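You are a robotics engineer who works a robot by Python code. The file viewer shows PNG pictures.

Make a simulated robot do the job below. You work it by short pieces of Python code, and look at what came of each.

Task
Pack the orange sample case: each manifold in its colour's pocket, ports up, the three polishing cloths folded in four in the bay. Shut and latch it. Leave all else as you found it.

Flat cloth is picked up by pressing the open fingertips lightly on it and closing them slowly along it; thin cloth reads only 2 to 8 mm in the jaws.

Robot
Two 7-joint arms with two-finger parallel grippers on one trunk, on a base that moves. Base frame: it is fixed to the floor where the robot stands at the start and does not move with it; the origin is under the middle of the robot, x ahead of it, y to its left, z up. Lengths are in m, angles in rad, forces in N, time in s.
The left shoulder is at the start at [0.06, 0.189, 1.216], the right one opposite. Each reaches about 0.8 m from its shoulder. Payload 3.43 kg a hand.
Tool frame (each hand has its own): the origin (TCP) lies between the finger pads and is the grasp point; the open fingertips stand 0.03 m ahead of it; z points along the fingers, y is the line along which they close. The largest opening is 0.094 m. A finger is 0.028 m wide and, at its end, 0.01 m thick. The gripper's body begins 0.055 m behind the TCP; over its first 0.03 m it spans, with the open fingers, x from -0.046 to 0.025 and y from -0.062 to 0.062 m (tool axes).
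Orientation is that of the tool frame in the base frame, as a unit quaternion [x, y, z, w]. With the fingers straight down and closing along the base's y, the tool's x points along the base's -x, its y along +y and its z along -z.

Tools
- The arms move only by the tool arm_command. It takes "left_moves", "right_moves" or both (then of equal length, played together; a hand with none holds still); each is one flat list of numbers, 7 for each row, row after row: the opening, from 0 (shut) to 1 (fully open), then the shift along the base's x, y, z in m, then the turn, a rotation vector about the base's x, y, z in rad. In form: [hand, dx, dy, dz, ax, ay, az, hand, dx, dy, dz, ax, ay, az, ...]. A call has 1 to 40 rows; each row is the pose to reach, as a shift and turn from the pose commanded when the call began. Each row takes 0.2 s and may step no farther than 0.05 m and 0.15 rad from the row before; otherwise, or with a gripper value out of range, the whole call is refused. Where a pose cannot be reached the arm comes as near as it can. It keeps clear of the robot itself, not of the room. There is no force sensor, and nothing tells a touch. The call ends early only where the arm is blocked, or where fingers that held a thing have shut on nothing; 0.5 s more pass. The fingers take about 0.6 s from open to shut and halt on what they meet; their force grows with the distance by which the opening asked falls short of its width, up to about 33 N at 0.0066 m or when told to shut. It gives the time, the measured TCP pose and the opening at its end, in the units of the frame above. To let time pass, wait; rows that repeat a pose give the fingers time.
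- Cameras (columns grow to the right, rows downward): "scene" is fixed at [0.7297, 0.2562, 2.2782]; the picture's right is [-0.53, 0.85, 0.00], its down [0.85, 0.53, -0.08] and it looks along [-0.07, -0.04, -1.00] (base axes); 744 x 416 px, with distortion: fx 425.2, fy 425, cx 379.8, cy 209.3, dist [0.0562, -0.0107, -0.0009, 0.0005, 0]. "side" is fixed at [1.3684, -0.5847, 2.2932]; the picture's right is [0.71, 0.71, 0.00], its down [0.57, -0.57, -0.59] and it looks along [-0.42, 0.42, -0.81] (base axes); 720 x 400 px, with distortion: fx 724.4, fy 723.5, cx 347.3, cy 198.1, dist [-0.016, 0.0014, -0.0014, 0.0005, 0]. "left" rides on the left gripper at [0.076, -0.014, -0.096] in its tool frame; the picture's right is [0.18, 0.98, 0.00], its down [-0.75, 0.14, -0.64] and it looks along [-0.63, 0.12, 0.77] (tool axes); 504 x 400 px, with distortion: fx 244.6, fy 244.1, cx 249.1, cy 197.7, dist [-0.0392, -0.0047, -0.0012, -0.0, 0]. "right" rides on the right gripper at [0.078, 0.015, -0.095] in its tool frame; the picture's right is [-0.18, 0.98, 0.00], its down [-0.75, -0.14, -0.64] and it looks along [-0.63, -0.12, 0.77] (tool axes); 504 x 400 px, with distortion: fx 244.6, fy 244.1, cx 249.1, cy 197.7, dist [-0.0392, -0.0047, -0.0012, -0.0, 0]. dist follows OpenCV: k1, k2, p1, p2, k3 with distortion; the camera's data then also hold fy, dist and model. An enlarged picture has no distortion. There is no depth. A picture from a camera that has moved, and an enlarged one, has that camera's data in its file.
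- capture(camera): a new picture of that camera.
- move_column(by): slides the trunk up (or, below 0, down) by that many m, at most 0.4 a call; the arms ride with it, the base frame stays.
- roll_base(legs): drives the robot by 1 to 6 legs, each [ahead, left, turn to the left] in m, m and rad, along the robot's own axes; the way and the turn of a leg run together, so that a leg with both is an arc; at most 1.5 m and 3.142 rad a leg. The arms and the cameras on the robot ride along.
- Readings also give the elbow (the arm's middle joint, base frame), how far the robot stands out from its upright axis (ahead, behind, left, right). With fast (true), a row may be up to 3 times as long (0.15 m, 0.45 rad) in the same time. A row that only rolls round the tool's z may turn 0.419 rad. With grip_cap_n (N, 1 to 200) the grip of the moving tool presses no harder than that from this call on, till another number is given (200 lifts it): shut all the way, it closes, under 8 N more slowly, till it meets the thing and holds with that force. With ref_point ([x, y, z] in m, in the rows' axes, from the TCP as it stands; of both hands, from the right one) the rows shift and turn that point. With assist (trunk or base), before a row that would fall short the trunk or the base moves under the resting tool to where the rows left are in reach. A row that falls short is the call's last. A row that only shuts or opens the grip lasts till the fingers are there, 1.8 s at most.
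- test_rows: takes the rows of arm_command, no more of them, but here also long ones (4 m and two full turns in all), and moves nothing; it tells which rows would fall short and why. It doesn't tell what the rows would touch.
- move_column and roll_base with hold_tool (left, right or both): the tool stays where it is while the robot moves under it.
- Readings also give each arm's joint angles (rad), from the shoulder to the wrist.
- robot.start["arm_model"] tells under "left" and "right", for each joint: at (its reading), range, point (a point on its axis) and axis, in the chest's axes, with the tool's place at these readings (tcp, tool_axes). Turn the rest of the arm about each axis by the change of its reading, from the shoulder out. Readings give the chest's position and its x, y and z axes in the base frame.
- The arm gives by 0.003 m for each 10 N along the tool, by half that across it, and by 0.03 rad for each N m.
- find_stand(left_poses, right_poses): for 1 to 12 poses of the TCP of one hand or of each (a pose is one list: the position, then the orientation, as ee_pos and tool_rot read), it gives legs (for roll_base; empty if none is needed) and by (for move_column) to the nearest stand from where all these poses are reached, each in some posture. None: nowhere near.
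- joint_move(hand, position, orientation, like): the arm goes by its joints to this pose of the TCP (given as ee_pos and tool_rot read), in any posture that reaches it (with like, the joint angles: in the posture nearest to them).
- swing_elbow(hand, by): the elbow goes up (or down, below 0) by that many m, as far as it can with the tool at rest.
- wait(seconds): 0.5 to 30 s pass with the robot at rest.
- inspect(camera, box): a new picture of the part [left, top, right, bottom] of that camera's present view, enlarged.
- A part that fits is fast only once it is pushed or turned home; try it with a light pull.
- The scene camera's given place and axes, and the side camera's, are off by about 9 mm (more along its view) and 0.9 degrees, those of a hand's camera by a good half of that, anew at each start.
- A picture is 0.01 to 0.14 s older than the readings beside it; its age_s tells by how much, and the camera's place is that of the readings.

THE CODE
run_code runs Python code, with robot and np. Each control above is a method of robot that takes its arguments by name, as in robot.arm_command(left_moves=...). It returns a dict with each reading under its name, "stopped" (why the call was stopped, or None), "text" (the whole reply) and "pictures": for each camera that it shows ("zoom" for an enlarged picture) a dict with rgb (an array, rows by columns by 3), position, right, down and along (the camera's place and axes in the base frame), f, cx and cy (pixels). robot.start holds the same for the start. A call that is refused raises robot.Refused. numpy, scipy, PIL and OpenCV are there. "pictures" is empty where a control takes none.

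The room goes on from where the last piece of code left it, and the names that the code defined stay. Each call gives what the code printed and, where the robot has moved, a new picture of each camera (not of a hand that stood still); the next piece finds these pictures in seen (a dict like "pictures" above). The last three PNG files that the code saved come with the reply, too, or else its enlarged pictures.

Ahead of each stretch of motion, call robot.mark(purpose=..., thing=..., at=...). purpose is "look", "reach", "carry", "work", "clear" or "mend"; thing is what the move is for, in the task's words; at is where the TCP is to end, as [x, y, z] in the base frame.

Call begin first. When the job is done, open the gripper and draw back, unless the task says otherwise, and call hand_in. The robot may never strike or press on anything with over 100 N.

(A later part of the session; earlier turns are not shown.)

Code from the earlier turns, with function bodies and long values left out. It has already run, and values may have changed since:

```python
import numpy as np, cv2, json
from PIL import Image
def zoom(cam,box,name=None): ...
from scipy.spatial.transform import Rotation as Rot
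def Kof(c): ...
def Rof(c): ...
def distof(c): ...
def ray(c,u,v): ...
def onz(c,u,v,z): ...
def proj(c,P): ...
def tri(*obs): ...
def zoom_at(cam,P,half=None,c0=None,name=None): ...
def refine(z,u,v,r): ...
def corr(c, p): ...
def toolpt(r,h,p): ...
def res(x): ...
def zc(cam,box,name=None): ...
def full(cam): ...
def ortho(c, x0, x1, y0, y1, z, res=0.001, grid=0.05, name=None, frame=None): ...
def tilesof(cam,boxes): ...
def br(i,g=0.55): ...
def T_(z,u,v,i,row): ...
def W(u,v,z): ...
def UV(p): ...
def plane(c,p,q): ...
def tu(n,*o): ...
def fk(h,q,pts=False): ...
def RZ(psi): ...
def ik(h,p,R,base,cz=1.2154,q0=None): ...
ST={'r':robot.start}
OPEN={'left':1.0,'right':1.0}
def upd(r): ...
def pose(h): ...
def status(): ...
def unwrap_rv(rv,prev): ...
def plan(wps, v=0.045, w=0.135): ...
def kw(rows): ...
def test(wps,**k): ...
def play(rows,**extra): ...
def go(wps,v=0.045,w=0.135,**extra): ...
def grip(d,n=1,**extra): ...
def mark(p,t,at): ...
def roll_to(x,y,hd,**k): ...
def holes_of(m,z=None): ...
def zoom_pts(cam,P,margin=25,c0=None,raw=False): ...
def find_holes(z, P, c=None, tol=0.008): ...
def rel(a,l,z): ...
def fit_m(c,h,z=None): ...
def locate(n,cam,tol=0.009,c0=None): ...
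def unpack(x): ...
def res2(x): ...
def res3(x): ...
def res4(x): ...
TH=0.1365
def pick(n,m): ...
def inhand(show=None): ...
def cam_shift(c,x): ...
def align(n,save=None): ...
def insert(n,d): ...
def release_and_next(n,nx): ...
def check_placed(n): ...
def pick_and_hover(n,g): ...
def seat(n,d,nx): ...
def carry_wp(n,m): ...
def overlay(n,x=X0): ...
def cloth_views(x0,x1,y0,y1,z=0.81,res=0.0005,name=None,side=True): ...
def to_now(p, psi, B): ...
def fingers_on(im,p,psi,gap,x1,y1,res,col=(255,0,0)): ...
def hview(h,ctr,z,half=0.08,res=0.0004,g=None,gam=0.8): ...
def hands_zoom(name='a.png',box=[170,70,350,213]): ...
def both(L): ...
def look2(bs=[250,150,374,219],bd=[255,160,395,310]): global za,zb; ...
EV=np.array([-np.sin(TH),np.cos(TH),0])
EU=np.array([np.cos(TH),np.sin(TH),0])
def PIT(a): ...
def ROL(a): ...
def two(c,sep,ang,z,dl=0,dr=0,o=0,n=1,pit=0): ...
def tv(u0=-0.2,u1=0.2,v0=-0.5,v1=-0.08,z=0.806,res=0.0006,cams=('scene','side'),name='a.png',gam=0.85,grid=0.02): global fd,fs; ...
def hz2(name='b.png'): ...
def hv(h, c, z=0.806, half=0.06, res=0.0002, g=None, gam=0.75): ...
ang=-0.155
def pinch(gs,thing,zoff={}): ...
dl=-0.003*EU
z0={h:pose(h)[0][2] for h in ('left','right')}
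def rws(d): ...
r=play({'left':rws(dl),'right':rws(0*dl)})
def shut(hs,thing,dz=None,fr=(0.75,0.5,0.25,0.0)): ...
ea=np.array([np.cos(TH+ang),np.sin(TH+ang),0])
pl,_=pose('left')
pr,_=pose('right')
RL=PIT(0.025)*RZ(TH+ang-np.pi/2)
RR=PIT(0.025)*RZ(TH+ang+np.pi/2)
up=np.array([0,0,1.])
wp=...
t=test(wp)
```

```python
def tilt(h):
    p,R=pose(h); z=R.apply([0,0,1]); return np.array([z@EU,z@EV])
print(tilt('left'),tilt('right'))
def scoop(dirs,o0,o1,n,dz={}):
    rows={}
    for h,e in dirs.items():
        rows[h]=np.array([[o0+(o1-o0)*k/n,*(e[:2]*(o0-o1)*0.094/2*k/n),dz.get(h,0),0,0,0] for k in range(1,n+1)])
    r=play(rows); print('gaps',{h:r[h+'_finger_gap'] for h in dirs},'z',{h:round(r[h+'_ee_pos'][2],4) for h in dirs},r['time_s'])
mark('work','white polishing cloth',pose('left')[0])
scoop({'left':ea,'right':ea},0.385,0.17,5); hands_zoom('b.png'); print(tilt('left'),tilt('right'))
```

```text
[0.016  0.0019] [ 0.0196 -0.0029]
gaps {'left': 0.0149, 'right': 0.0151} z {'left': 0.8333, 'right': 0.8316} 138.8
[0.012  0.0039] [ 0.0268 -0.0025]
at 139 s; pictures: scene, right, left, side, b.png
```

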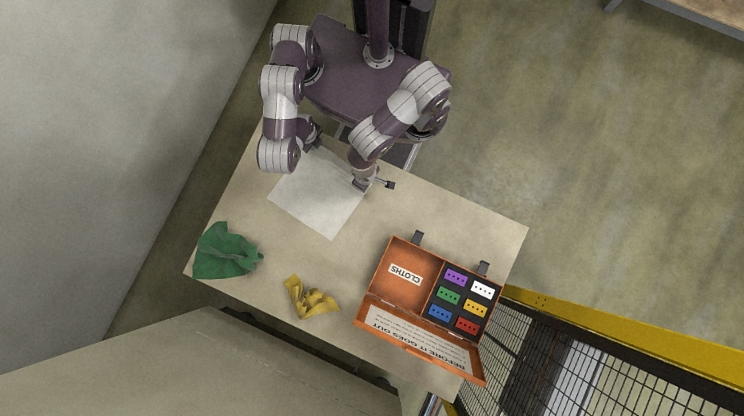

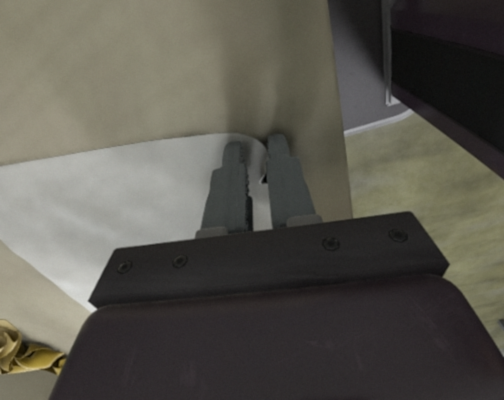

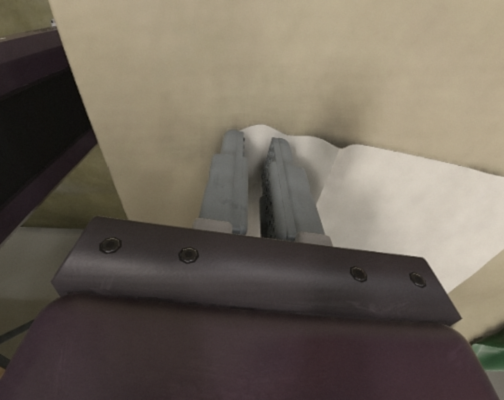

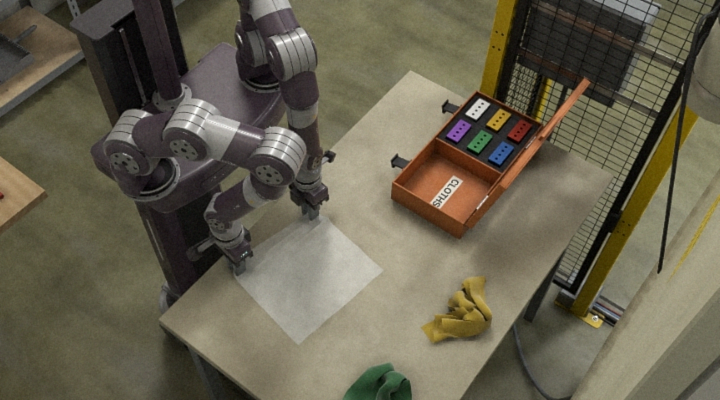

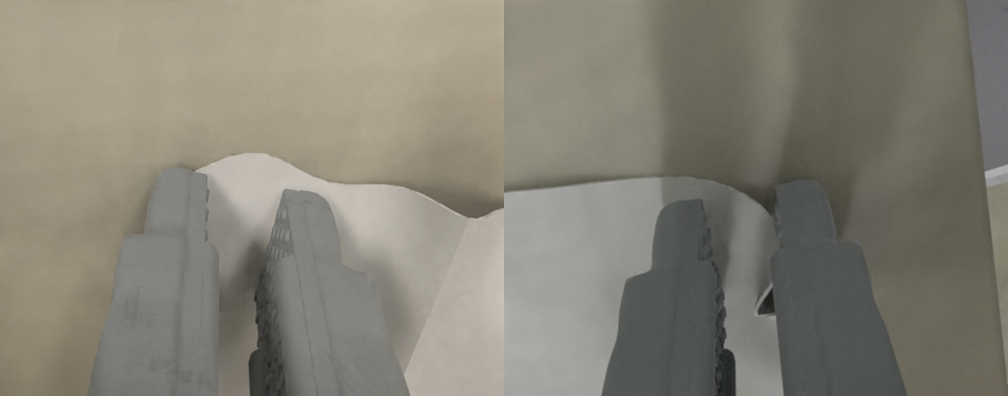

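```python
rl=np.array([[o,0,0,-0.0004,*(0.014*EV)] for o in (0.17,0.11,0.05,0.0)]); rl[:,1:3]=-ea[:2]*np.array([0,0.001,0.002,0.003])[:,None]
rr_=np.array([[o,0,0,0,0,0,0] for o in (0.17,0.11,0.05,0.0)]); rr_[:,1:3]=ea[:2]*np.array([0,0.002,0.004,0.005])[:,None]
r=play({'left':rl,'right':rr_}); status(); hands_zoom('b.png'); print(tilt('left'),tilt('right'))
```

```text
left [0.5627 0.0826 0.8333] uv [-0.1326 -0.1641  0.8333] rot [ 0.0067  0.0022 -1.5934] gap 0.0 q [-0.476, 0.154, 1.562, 1.419, -1.087, 0.007, -0.176]
right [ 0.5644 -0.1479  0.8317] uv [-0.1622 -0.3927  0.8317] rot [-0.0177 -0.0199  1.5537] gap 0.0016 q [-0.335, 1.033, 0.429, 2.328, 0.016, -0.67, -1.086]
t 143.1 base [0.3251, -0.0468, 0.145] chest [0.3289, -0.0454, 1.2091] stopped None
[0.0036 0.0052] [ 0.024  -0.0021]
at 143 s; pictures: scene, right, left, side, b.png
```

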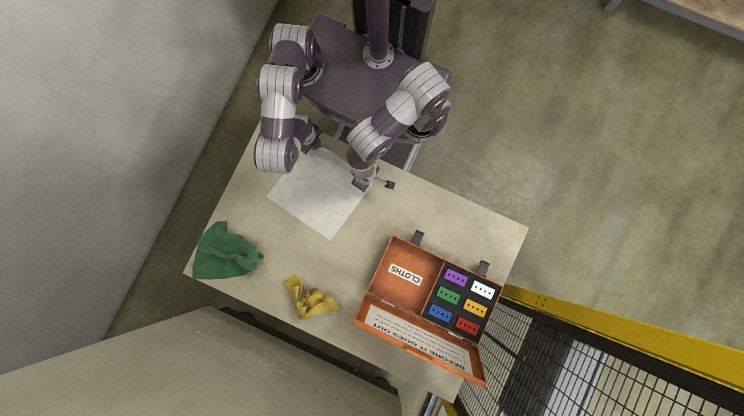

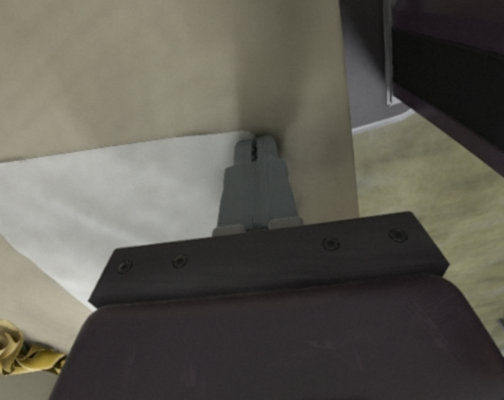

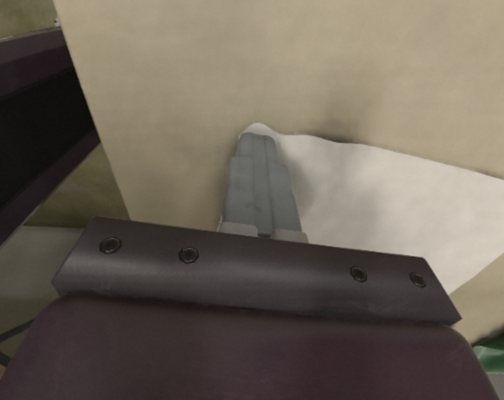

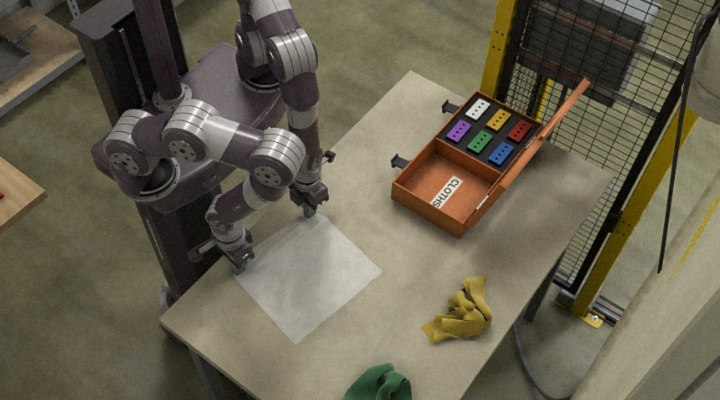

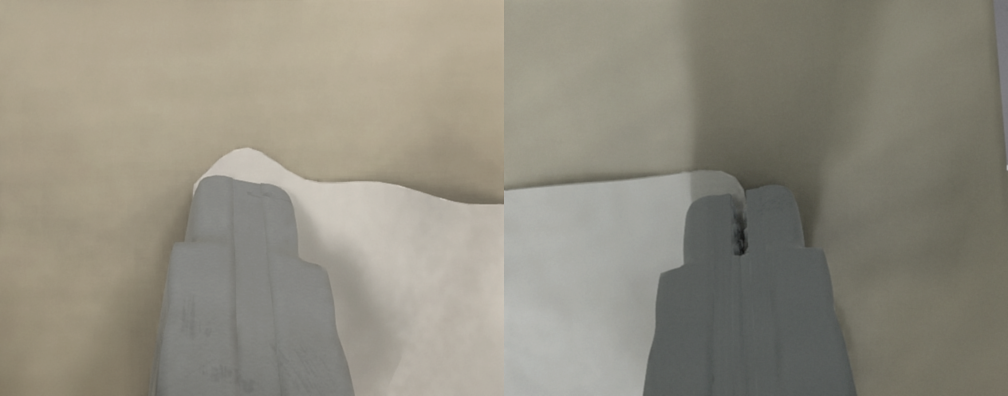

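```python
pl,_=pose('left'); RL=PIT(0.027)*RZ(TH+ang-np.pi/2)
mark('mend','white polishing cloth',pl)
go({'left':[(pl+0.009*up,RL,0.0),(pl-0.004*ea+0.012*up,RL,0.43,2)]}); status(); print(tilt('left'))
u,v,_=UV(pose('left')[0]); Image.fromarray(hv('left',(u,v),g=(u,v,ang-np.pi/2,0.04))).save('a.png')
```

```text
left [0.5582 0.0831 0.8428] uv [-0.137  -0.163   0.8428] rot [ 0.02   -0.0178 -1.5877] gap 0.04 q [-0.483, 0.045, 1.625, 1.443, -1.08, 0.01, -0.169]
right [ 0.5645 -0.1477  0.8317] uv [-0.1621 -0.3925  0.8317] rot [-0.0177 -0.0199  1.5537] gap 0.0016 q [-0.337, 1.033, 0.429, 2.328, 0.017, -0.67, -1.086]
t 144.6 base [0.3251, -0.0468, 0.145] chest [0.3289, -0.0452, 1.2091] stopped None
[ 0.024  -0.0021]
at 145 s; pictures: scene, left, side, a.png
```

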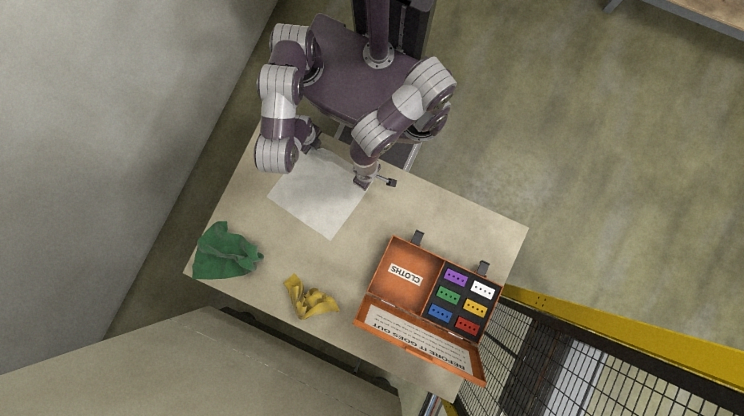

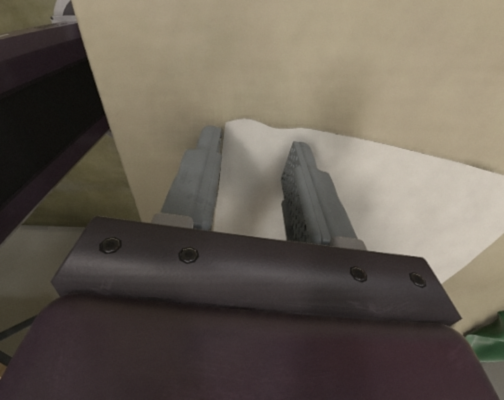

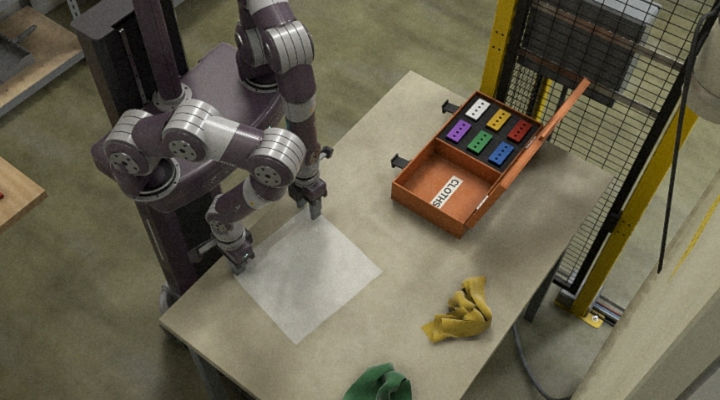

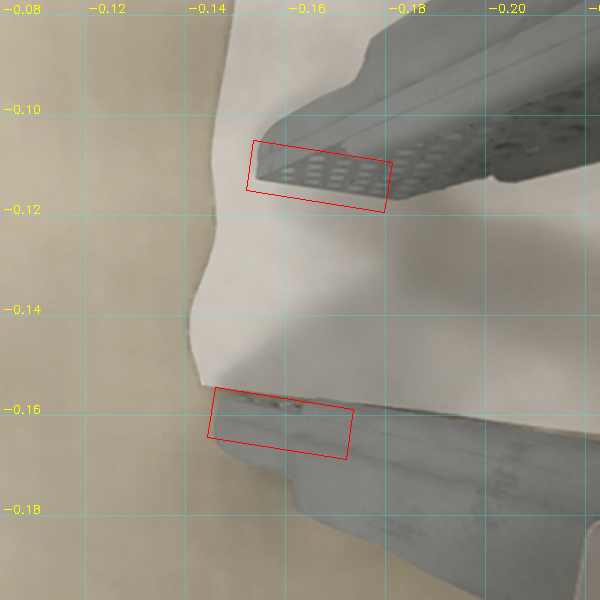

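```python
pl,_=pose('left'); q=pl-0.008*ea
wp={'left':[([*q[:2],0.840],RL,0.385),([*q[:2],0.8312],RL,0.385,2)]}; t=test(wp)
if 'every row is in reach' in t['text']:
    go(wp); status(); print(tilt('left')); hands_zoom('a.png')
    if ST['r']['stopped'] is None:
        mark('work','white polishing cloth',pose('left')[0]); scoop({'left':ea},0.385,0.17,5); hands_zoom('b.png'); print(tilt('left'))
```

```text
rows 3
every row is in reach
left [0.5505 0.0824 0.8329] uv [-0.1447 -0.1627  0.8329] rot [ 0.0267 -0.0178 -1.5848] gap 0.0362 q [-0.504, 0.052, 1.637, 1.452, -2.611, 0.028, 1.384]
right [ 0.5644 -0.1475  0.8317] uv [-0.1622 -0.3923  0.8317] rot [-0.0177 -0.0199  1.5537] gap 0.0016 q [-0.337, 1.011, 0.428, 2.346, 0.016, -0.665, -1.086]
t 146.3 base [0.3251, -0.0468, 0.145] chest [0.329, -0.0451, 1.2031] stopped None
[0.0288 0.0016]
gaps {'left': 0.0143} z {'left': 0.8333} 147.7
[ 0.0312 -0.0017]
at 148 s; pictures: scene, left, side, a.png, b.png
```

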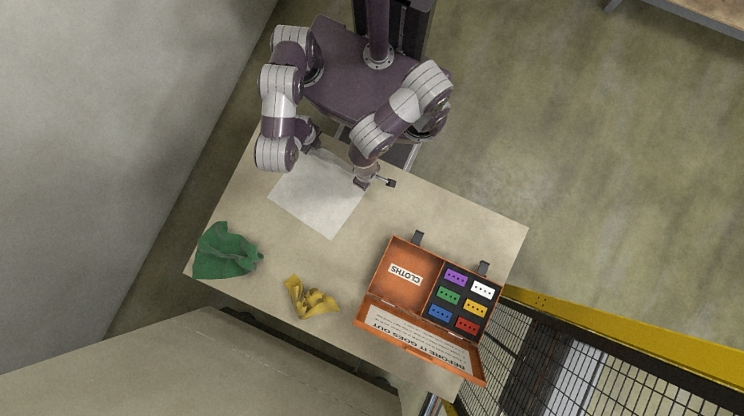

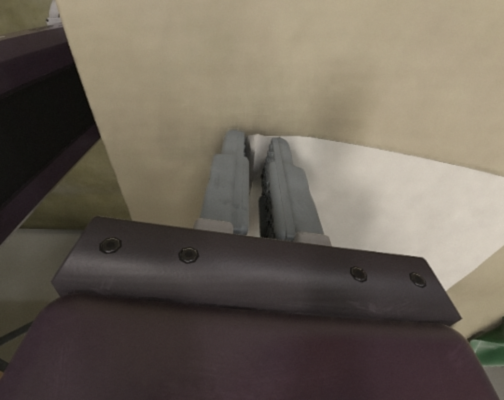

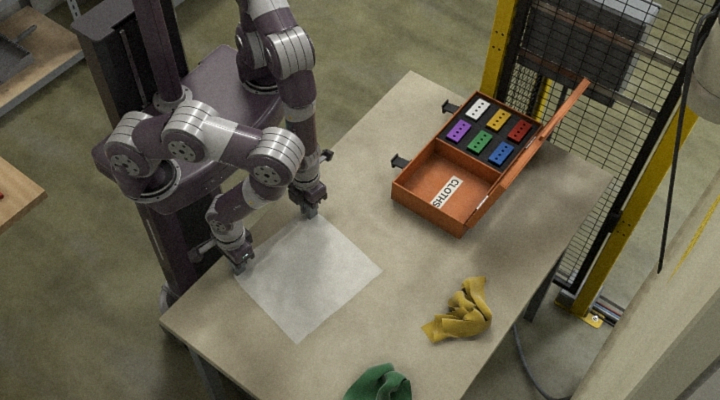

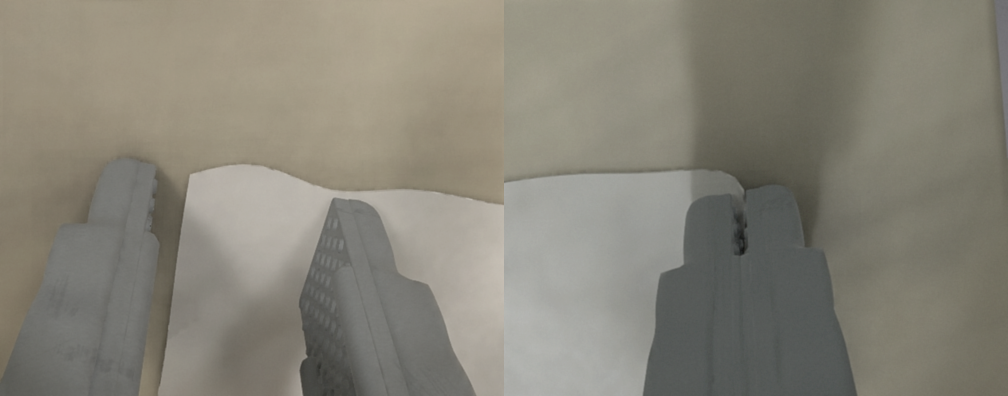

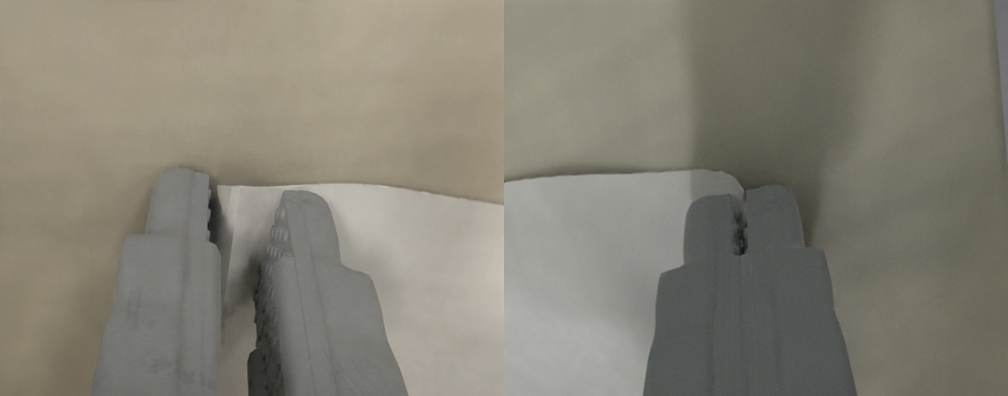

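```python
scoop({'left':ea},0.17,0.0,3); hands_zoom('b.png'); status()
fs=full('scene')
def corners_uv(px,cam,z=0.806):
    return [UV(onz(cam,*p,z))[:2] for p in px]
tv(-0.22,0.16,-0.49,-0.10,res=0.0006)
```

```text
gaps {'left': 0.0019} z {'left': 0.8336} 150.5
left [0.5676 0.0819 0.8336] uv [-0.1278 -0.1655  0.8336] rot [ 0.0267 -0.0156 -1.5933] gap 0.0019 q [-0.48, 0.161, 1.511, 1.473, -2.602, 0.031, 1.344]
right [ 0.5643 -0.1477  0.8317] uv [-0.1623 -0.3925  0.8317] rot [-0.0177 -0.0199  1.5537] gap 0.0016 q [-0.337, 1.011, 0.428, 2.346, 0.017, -0.665, -1.086]
t 150.5 base [0.3251, -0.0468, 0.145] chest [0.3288, -0.0452, 1.2031] stopped None
at 151 s; pictures: scene, left, side, b.png, a.png
```

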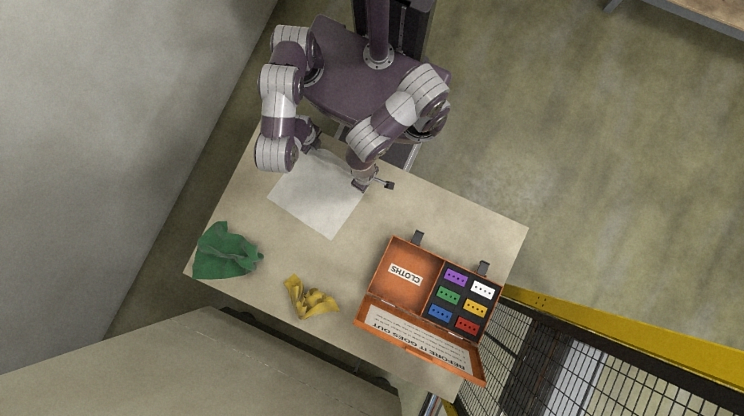

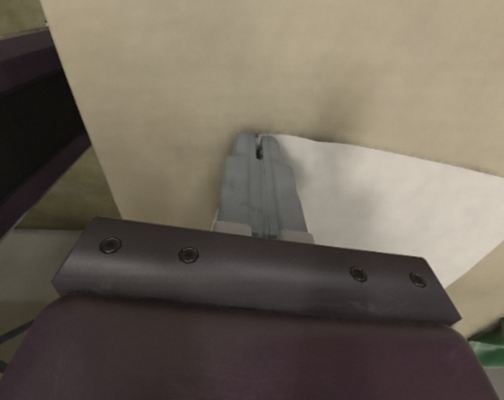

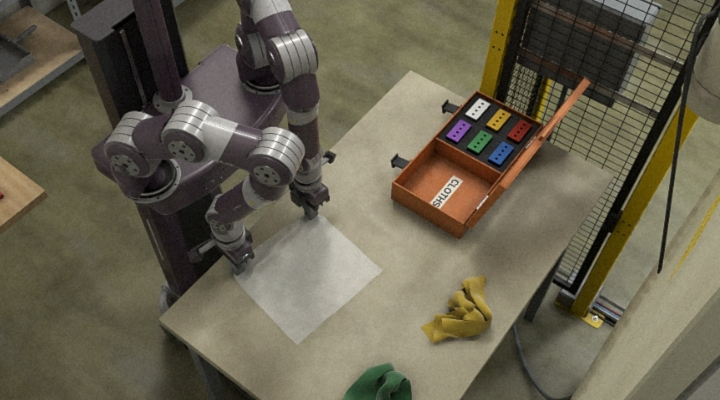

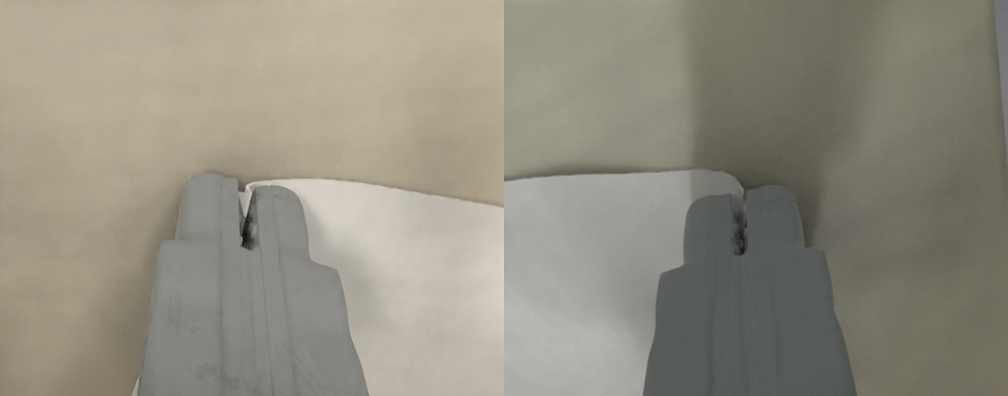

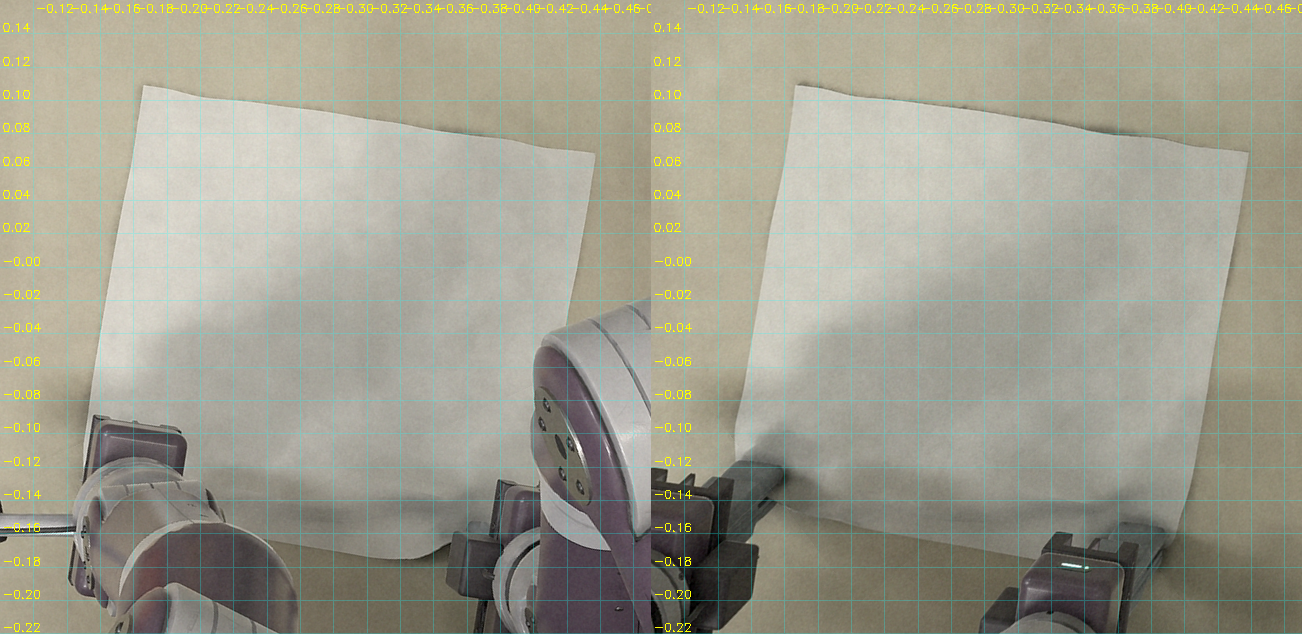

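```python
def tip(h): p,R=pose(h); return p+R.apply([0,0,0.03])
def from_tip(t,R): return np.array(t)-R.apply([0,0,0.03])
def fold_wp(hs,e,path,yaw):
    # path: (s along e, height over start, lean back, rows)
    ax=np.cross(up,e); out={}
    for h in hs:
        t0=tip(h); L=[]
        for s,hh,lean,n in path:
            R=Rot.from_rotvec(lean*ax)*RZ(yaw[h]); L.append((from_tip(t0+s*e+hh*up,R),R,0,n))
        out[h]=L
    return out
ang=-0.151; ea=np.array([np.cos(TH+ang),np.sin(TH+ang),0]); YW={'left':TH+ang-np.pi/2,'right':TH+ang+np.pi/2}
wp=fold_wp(['left','right'],ea,[(0.008,0.02,0,2),(0.04,0.065,0.05,2),(0.10,0.11,0.2,3),(0.162,0.072,0.4,3),(0.197,0.02,0.5,3)],YW)
t=test(wp)
if 'every row is in reach' in t['text']:
    mark('work','white polishing cloth',wp['left'][-1][0]); go(wp); status()
    tv(-0.12,0.16,-0.49,-0.12,res=0.0005); hands_zoom('b.png',[60,10,440,312]); zoom('side',[255,230,415,360],'c.png');
```

```text
rows 13
left hand would fall short: row 6, 7, 8, 9, 10, 11, 12, 13 (row 6: joint 5 at its end (1 is at the shoulder); short by 0.029 m and 0.052 rad; no clear posture reaches the last pose from here; it does with the base 0.1 m ahead and 0.0 to the left; it does with the tool turned by [0.157, -0.192, -0.087] rad about the base axes; with assist the robot looks for a place from which the rows are in reach)
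right hand would fall short: row 6, 7, 8, 9, 10, 11, 12, 13 (row 6: joint 4 at its end (1 is at the shoulder); short by 0.017 m and 0.035 rad; another posture of the arm reaches the last pose; with assist the robot looks for a place from which the rows are in reach)
at 154 s; pictures: scene, side
```

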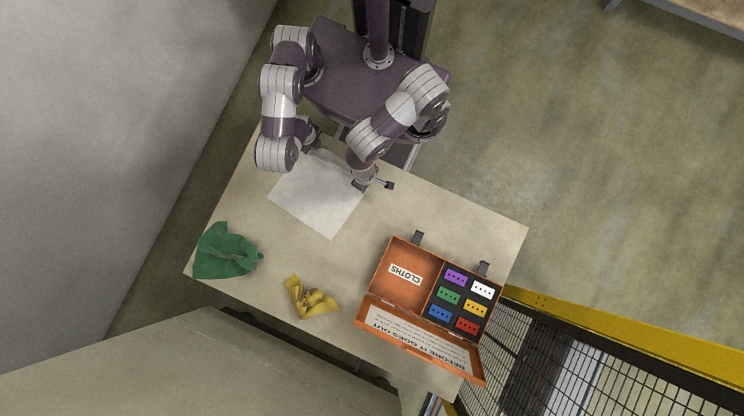

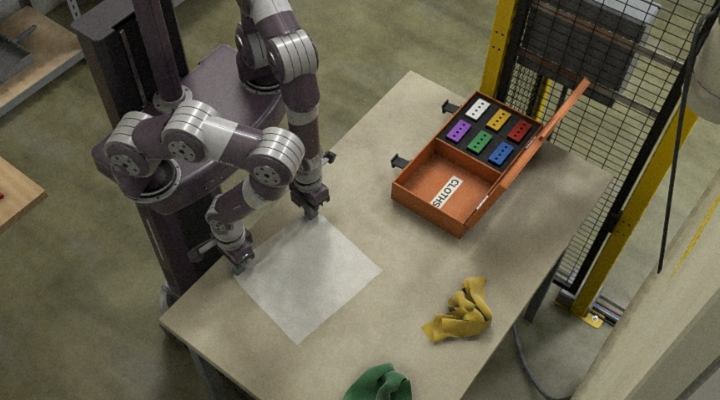

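```python
def tq(wp,**k):
    rows=plan(wp,**k); n=len(next(iter(rows.values()))); t=robot.test_rows(**kw(rows)); print(n,t['text'][:330].replace('\n',' | ')); return 'every row is in reach' in t['text']
for leans in [(0,0,0,0,0),(-0.05,-0.1,-0.1,0,0.1),(-0.08,-0.2,-0.15,0.05,0.25),(-0.1,-0.25,-0.2,0.1,0.4)]:
    P=[(0.008,0.02,2),(0.04,0.065,2),(0.10,0.11,3),(0.162,0.072,3),(0.197,0.02,3)]
    print(leans)
    for h in ('left','right'):
        tq(fold_wp([h],ea,[(a,b,l,n) for (a,b,n),l in zip(P,leans)],YW))
```

```text
(0, 0, 0, 0, 0)
13 every row is in reach
13 every row is in reach
(-0.05, -0.1, -0.1, 0, 0.1)
13 every row is in reach
13 right hand would fall short: row 10 (row 10: the arm can't take that pose from this posture; short by 0.009 m and 0.017 rad; another posture of the arm reaches the last pose; with assist the robot looks for a place from which the rows are in reach)
(-0.08, -0.2, -0.15, 0.05, 0.25)
13 left hand would fall short: row 8 (row 8: the arm can't take that pose from this posture; short by 0.006 m and 0.017 rad; another posture of the arm reaches the last pose; with assist the robot looks for a place from which the rows are in reach)
13 every row is in reach
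(-0.1, -0.25, -0.2, 0.1, 0.4)
13 left hand would fall short: row 9, 13 (row 9: the arm can't take that pose from this posture; short by 0.026 m and 0.105 rad; no clear posture reaches the last pose from here; it does with the base 0.1 m ahead and 0.0 to the left; it does with the tool turned by [0.175, -0.192, -0.07] rad about the base axes; with assist the rob
13 right hand would fall short: row 3, 10 (row 3: the arm would meet the robot's body; short by 0.006 m and 0.017 rad; another posture of the arm reaches the last pose; with assist the robot looks for a place from which the rows are in reach)
at 158 s; pictures: scene, side
```

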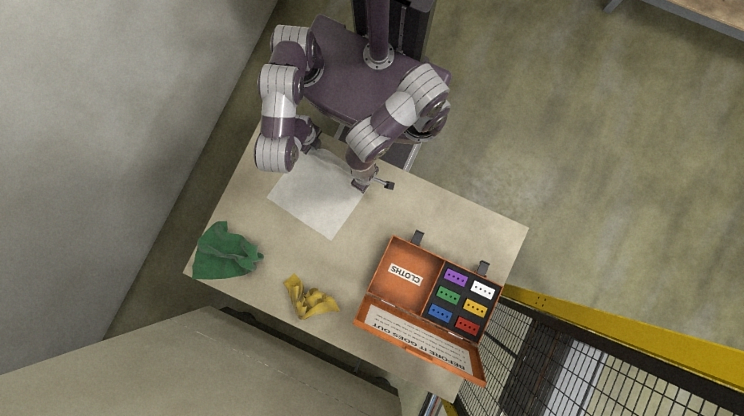

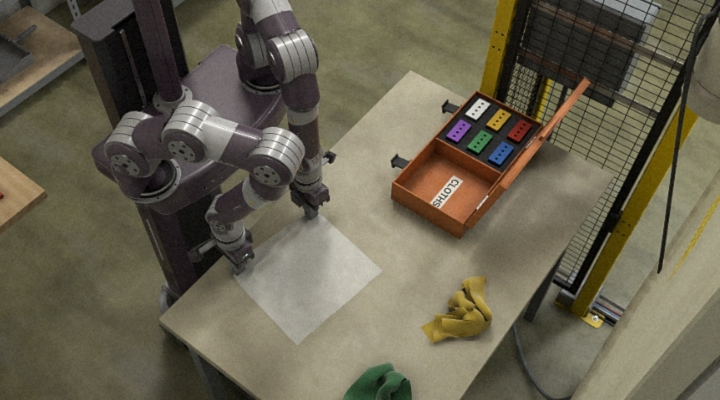

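```python
wp=fold_wp(['left','right'],ea,[(0.008,0.02,0,2),(0.04,0.065,0,2),(0.10,0.11,0,3),(0.162,0.072,0,3),(0.197,0.02,0,3)],YW)
if tq(wp):
    mark('work','white polishing cloth',wp['left'][-1][0]); go(wp); status()
    tv(-0.12,0.16,-0.49,-0.12,res=0.0005); hands_zoom('b.png',[60,10,440,312]); zoom('side',[255,230,415,360],'c.png');
```

```text
13 every row is in reach
left [0.766  0.0808 0.851 ] uv [ 0.0686 -0.1936  0.851 ] rot [-0.02   -0.0601 -1.5816] gap 0.0019 q [-0.293, 1.374, -0.213, 1.78, -2.873, -0.173, 1.442]
right [ 0.7628 -0.1507  0.8499] uv [ 0.0339 -0.4225  0.8499] rot [0.     0.     1.5538] gap 0.0016 q [-0.061, 0.965, 0.518, 1.557, 0.002, 0.099, -1.349]
t 166.2 base [0.3251, -0.0468, 0.145] chest [0.3305, -0.0456, 1.2516] stopped None
at 166 s; pictures: scene, right, left, side, a.png, b.png, c.png
```

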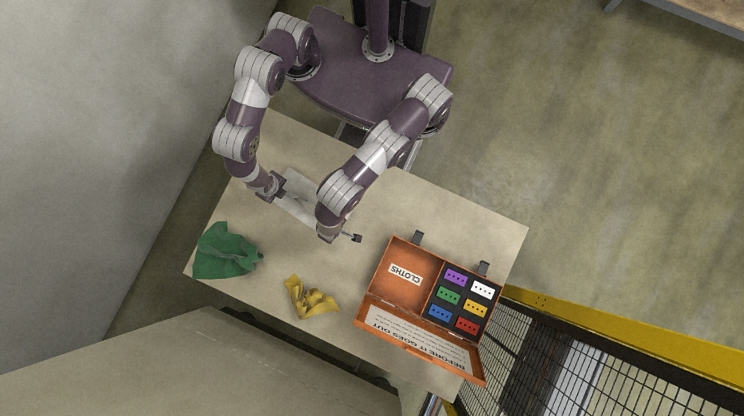

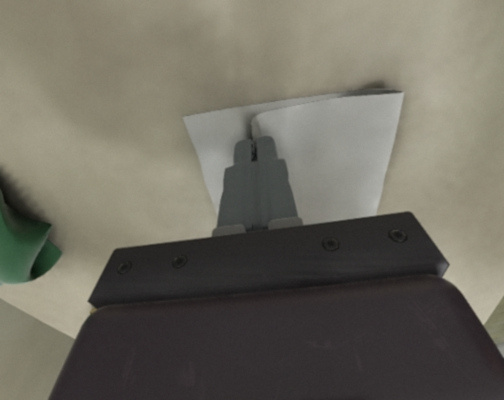

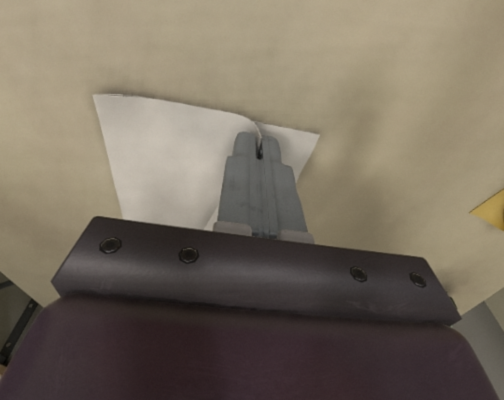

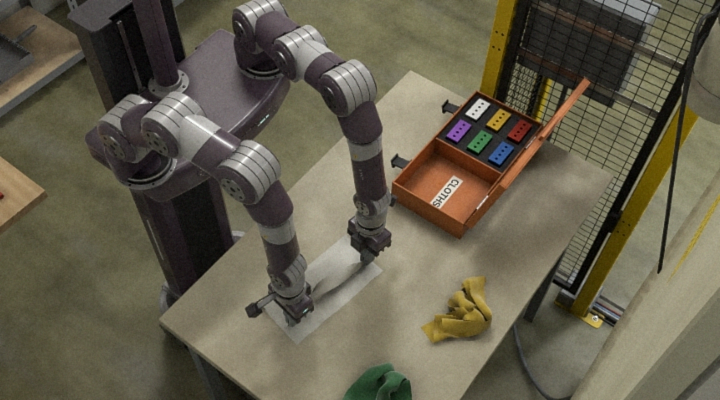

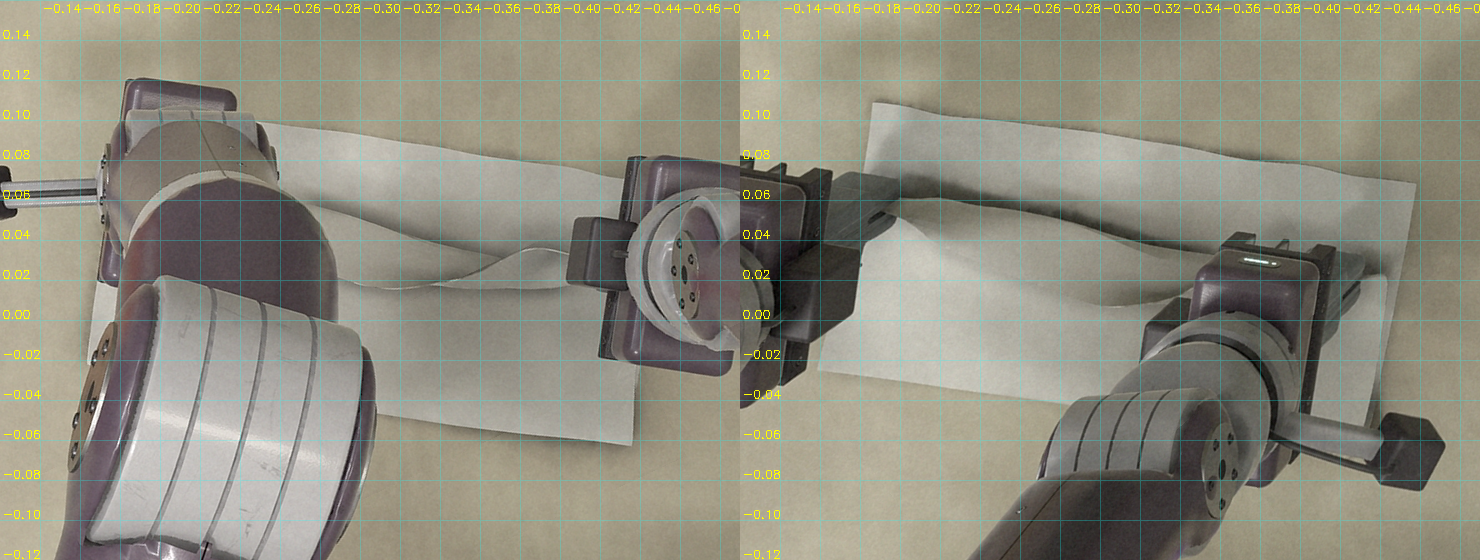

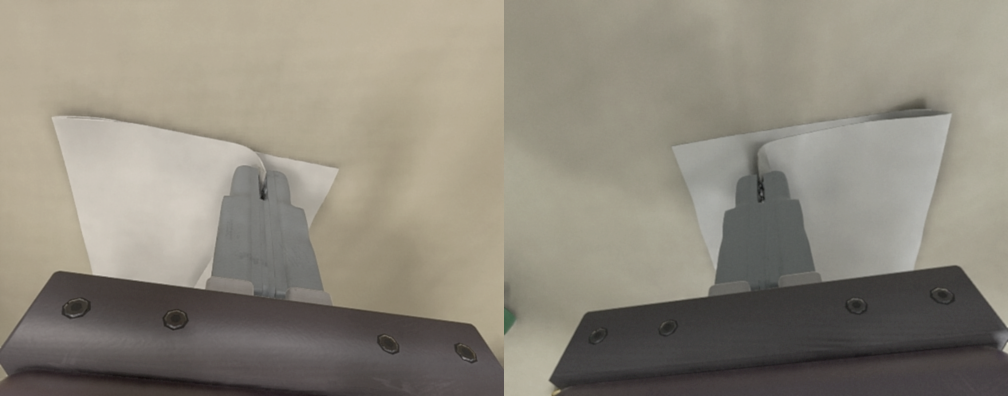

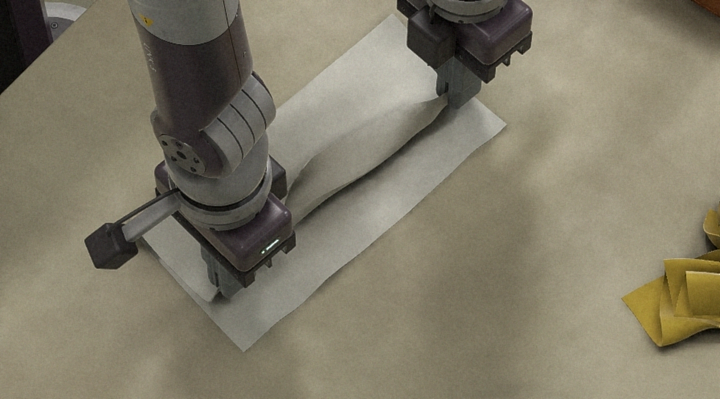

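```python
wp={}
for h in ('left','right'):
    p,R=pose(h); z0=0.843 if h=='left' else 0.841
    q=np.array([*p[:2],z0])
    wp[h]=[(q+0.002*ea,R,0.0),(q+0.004*ea,R,0.22,2),(q+0.025*ea,R,0.25,2),(q+0.055*ea+0.004*up,R,0.25,2),(q+0.06*ea+0.05*up,R,0.3,2)]
if tq(wp):
    mark('clear','white polishing cloth',wp['left'][-1][0]); go(wp); status()
    tv(-0.12,0.16,-0.49,-0.12,res=0.0005); hands_zoom('b.png',[60,10,440,312]); zoom('side',[255,230,415,360],'c.png');
```

```text
9 left hand would fall short: row 1, 2, 3, 4, 5, 6, 7, 8, 9 (row 1: joint 5 at its end (1 is at the shoulder); short by 0.008 m and 0.052 rad; another posture of the arm reaches the last pose; with assist the robot looks for a place from which the rows are in reach)
at 166 s; pictures: scene, side
```

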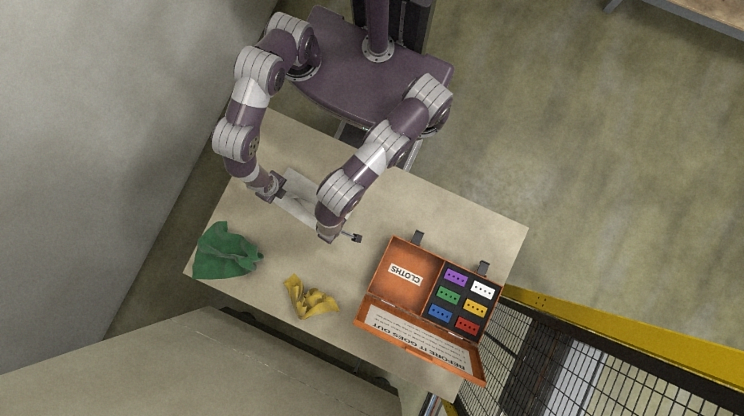

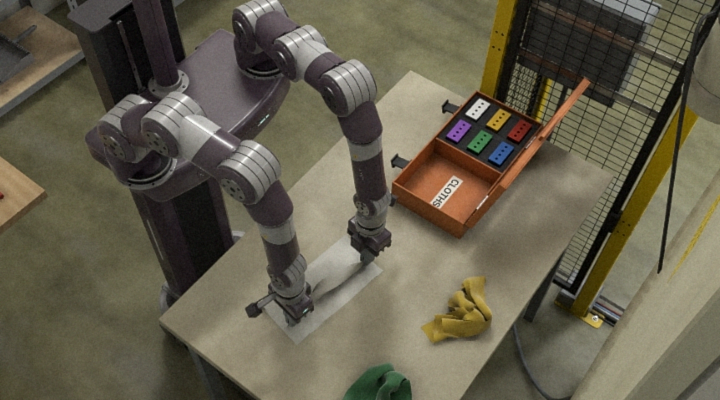

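```python
print(tilt('left'))
def with_extra_rot(rows,h,rv):
    r=rows[h]; r[:,4:]=(Rot.from_rotvec(rv)*Rot.from_rotvec(r[:,4:])).as_rotvec(); return rows
Rm=pose('left')[1]; dR=(Rm*RZ(YW['left']).inv()).as_rotvec(); print(dR)
for k in (1.0,1.3,1.8):
  for fw in (0,0.1,0.2):
    rows=plan(wp); r=rows['left']; n=len(r); ramp=np.linspace(0,1,n)[:,None]
    r[:,4:]=dR*(1+(k-1)*ramp)-fw*ramp*EV
    t=robot.test_rows(**kw(rows)); print(k,fw,t['text'][:160])
```

```text
[ 0.018 -0.054]
[-0.0511 -0.0251  0.0032]
1.0 0 left hand would fall short: row 4, 5, 6, 7, 8, 9 (row 4: joint 5 at its end (1 is at the shoulder); short by 0.006 m and 0.0 rad; another posture of the arm rea
1.0 0.1 left hand would fall short: row 5, 6, 7, 8, 9 (row 5: joint 5 at its end (1 is at the shoulder); short by 0.012 m and 0.017 rad; another posture of the arm reac
1.0 0.2 left hand would fall short: row 6, 7, 8, 9 (row 6: joint 5 at its end (1 is at the shoulder); short by 0.017 m and 0.017 rad; another posture of the arm reaches
1.3 0 left hand would fall short: row 5, 6, 7, 8, 9 (row 5: joint 5 at its end (1 is at the shoulder); short by 0.012 m and 0.0 rad; another posture of the arm reache
1.3 0.1 left hand would fall short: row 6, 7, 8, 9 (row 6: joint 5 at its end (1 is at the shoulder); short by 0.016 m and 0.017 rad; another posture of the arm reaches
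1.3 0.2 left hand would fall short: row 7, 8, 9 (row 7: joint 5 at its end (1 is at the shoulder); short by 0.014 m and 0.017 rad; another posture of the arm reaches th
1.8 0 left hand would fall short: row 6, 7, 8, 9 (row 6: joint 5 at its end (1 is at the shoulder); short by 0.009 m and 0.0 rad; another posture of the arm reaches t
1.8 0.1 every row is in reach
1.8 0.2 every row is in reach
at 166 s; pictures: scene, side
```

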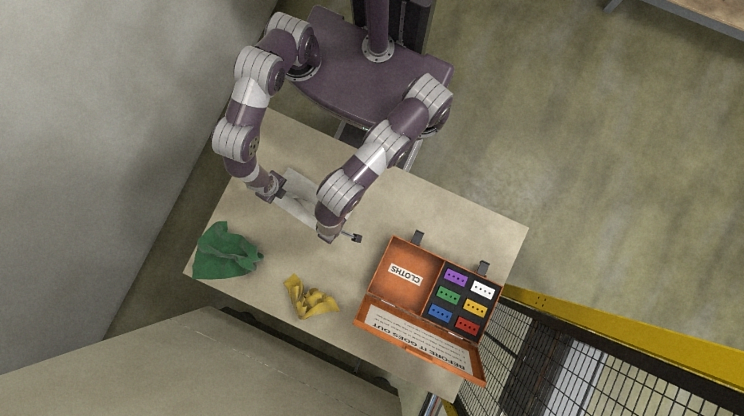

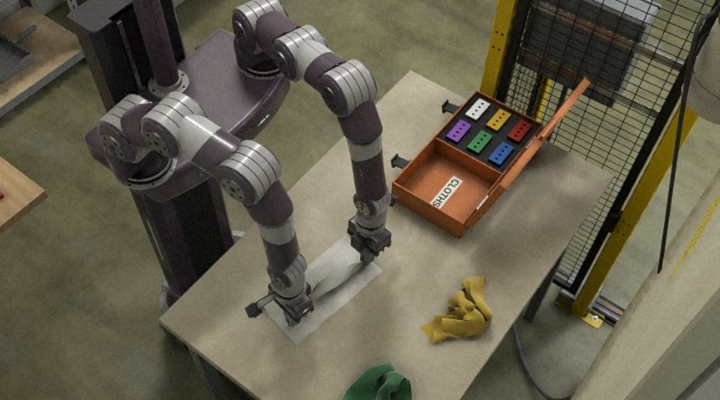

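```python
rows=plan(wp); r=rows['left']; ramp=np.linspace(0,1,len(r))[:,None]; r[:,4:]=dR*(1+0.8*ramp)-0.12*ramp*EV; r[:,3]+=0.001
mark('clear','white polishing cloth',wp['left'][-1][0]); play(rows); status()
tv(-0.12,0.16,-0.49,-0.12,res=0.0005); hands_zoom('b.png',[60,10,440,312]); zoom('side',[255,230,415,360],'c.png');
```

```text
left [0.8261 0.0784 0.8944] uv [ 0.1278 -0.2041  0.8944] rot [ 0.069  -0.1869 -1.569 ] gap 0.0283 q [-0.276, 1.304, -0.232, 1.723, -2.84, -0.182, 1.405]
right [ 0.8225 -0.1521  0.8911] uv [ 0.0929 -0.432   0.8911] rot [ 0.0022 -0.0022  1.5538] gap 0.0278 q [-0.028, 0.953, 0.41, 1.454, 0.002, 0.321, -1.382]
t 168.9 base [0.3251, -0.0468, 0.145] chest [0.3309, -0.0456, 1.2516] stopped None
at 169 s; pictures: scene, right, left, side, a.png, b.png, c.png
```

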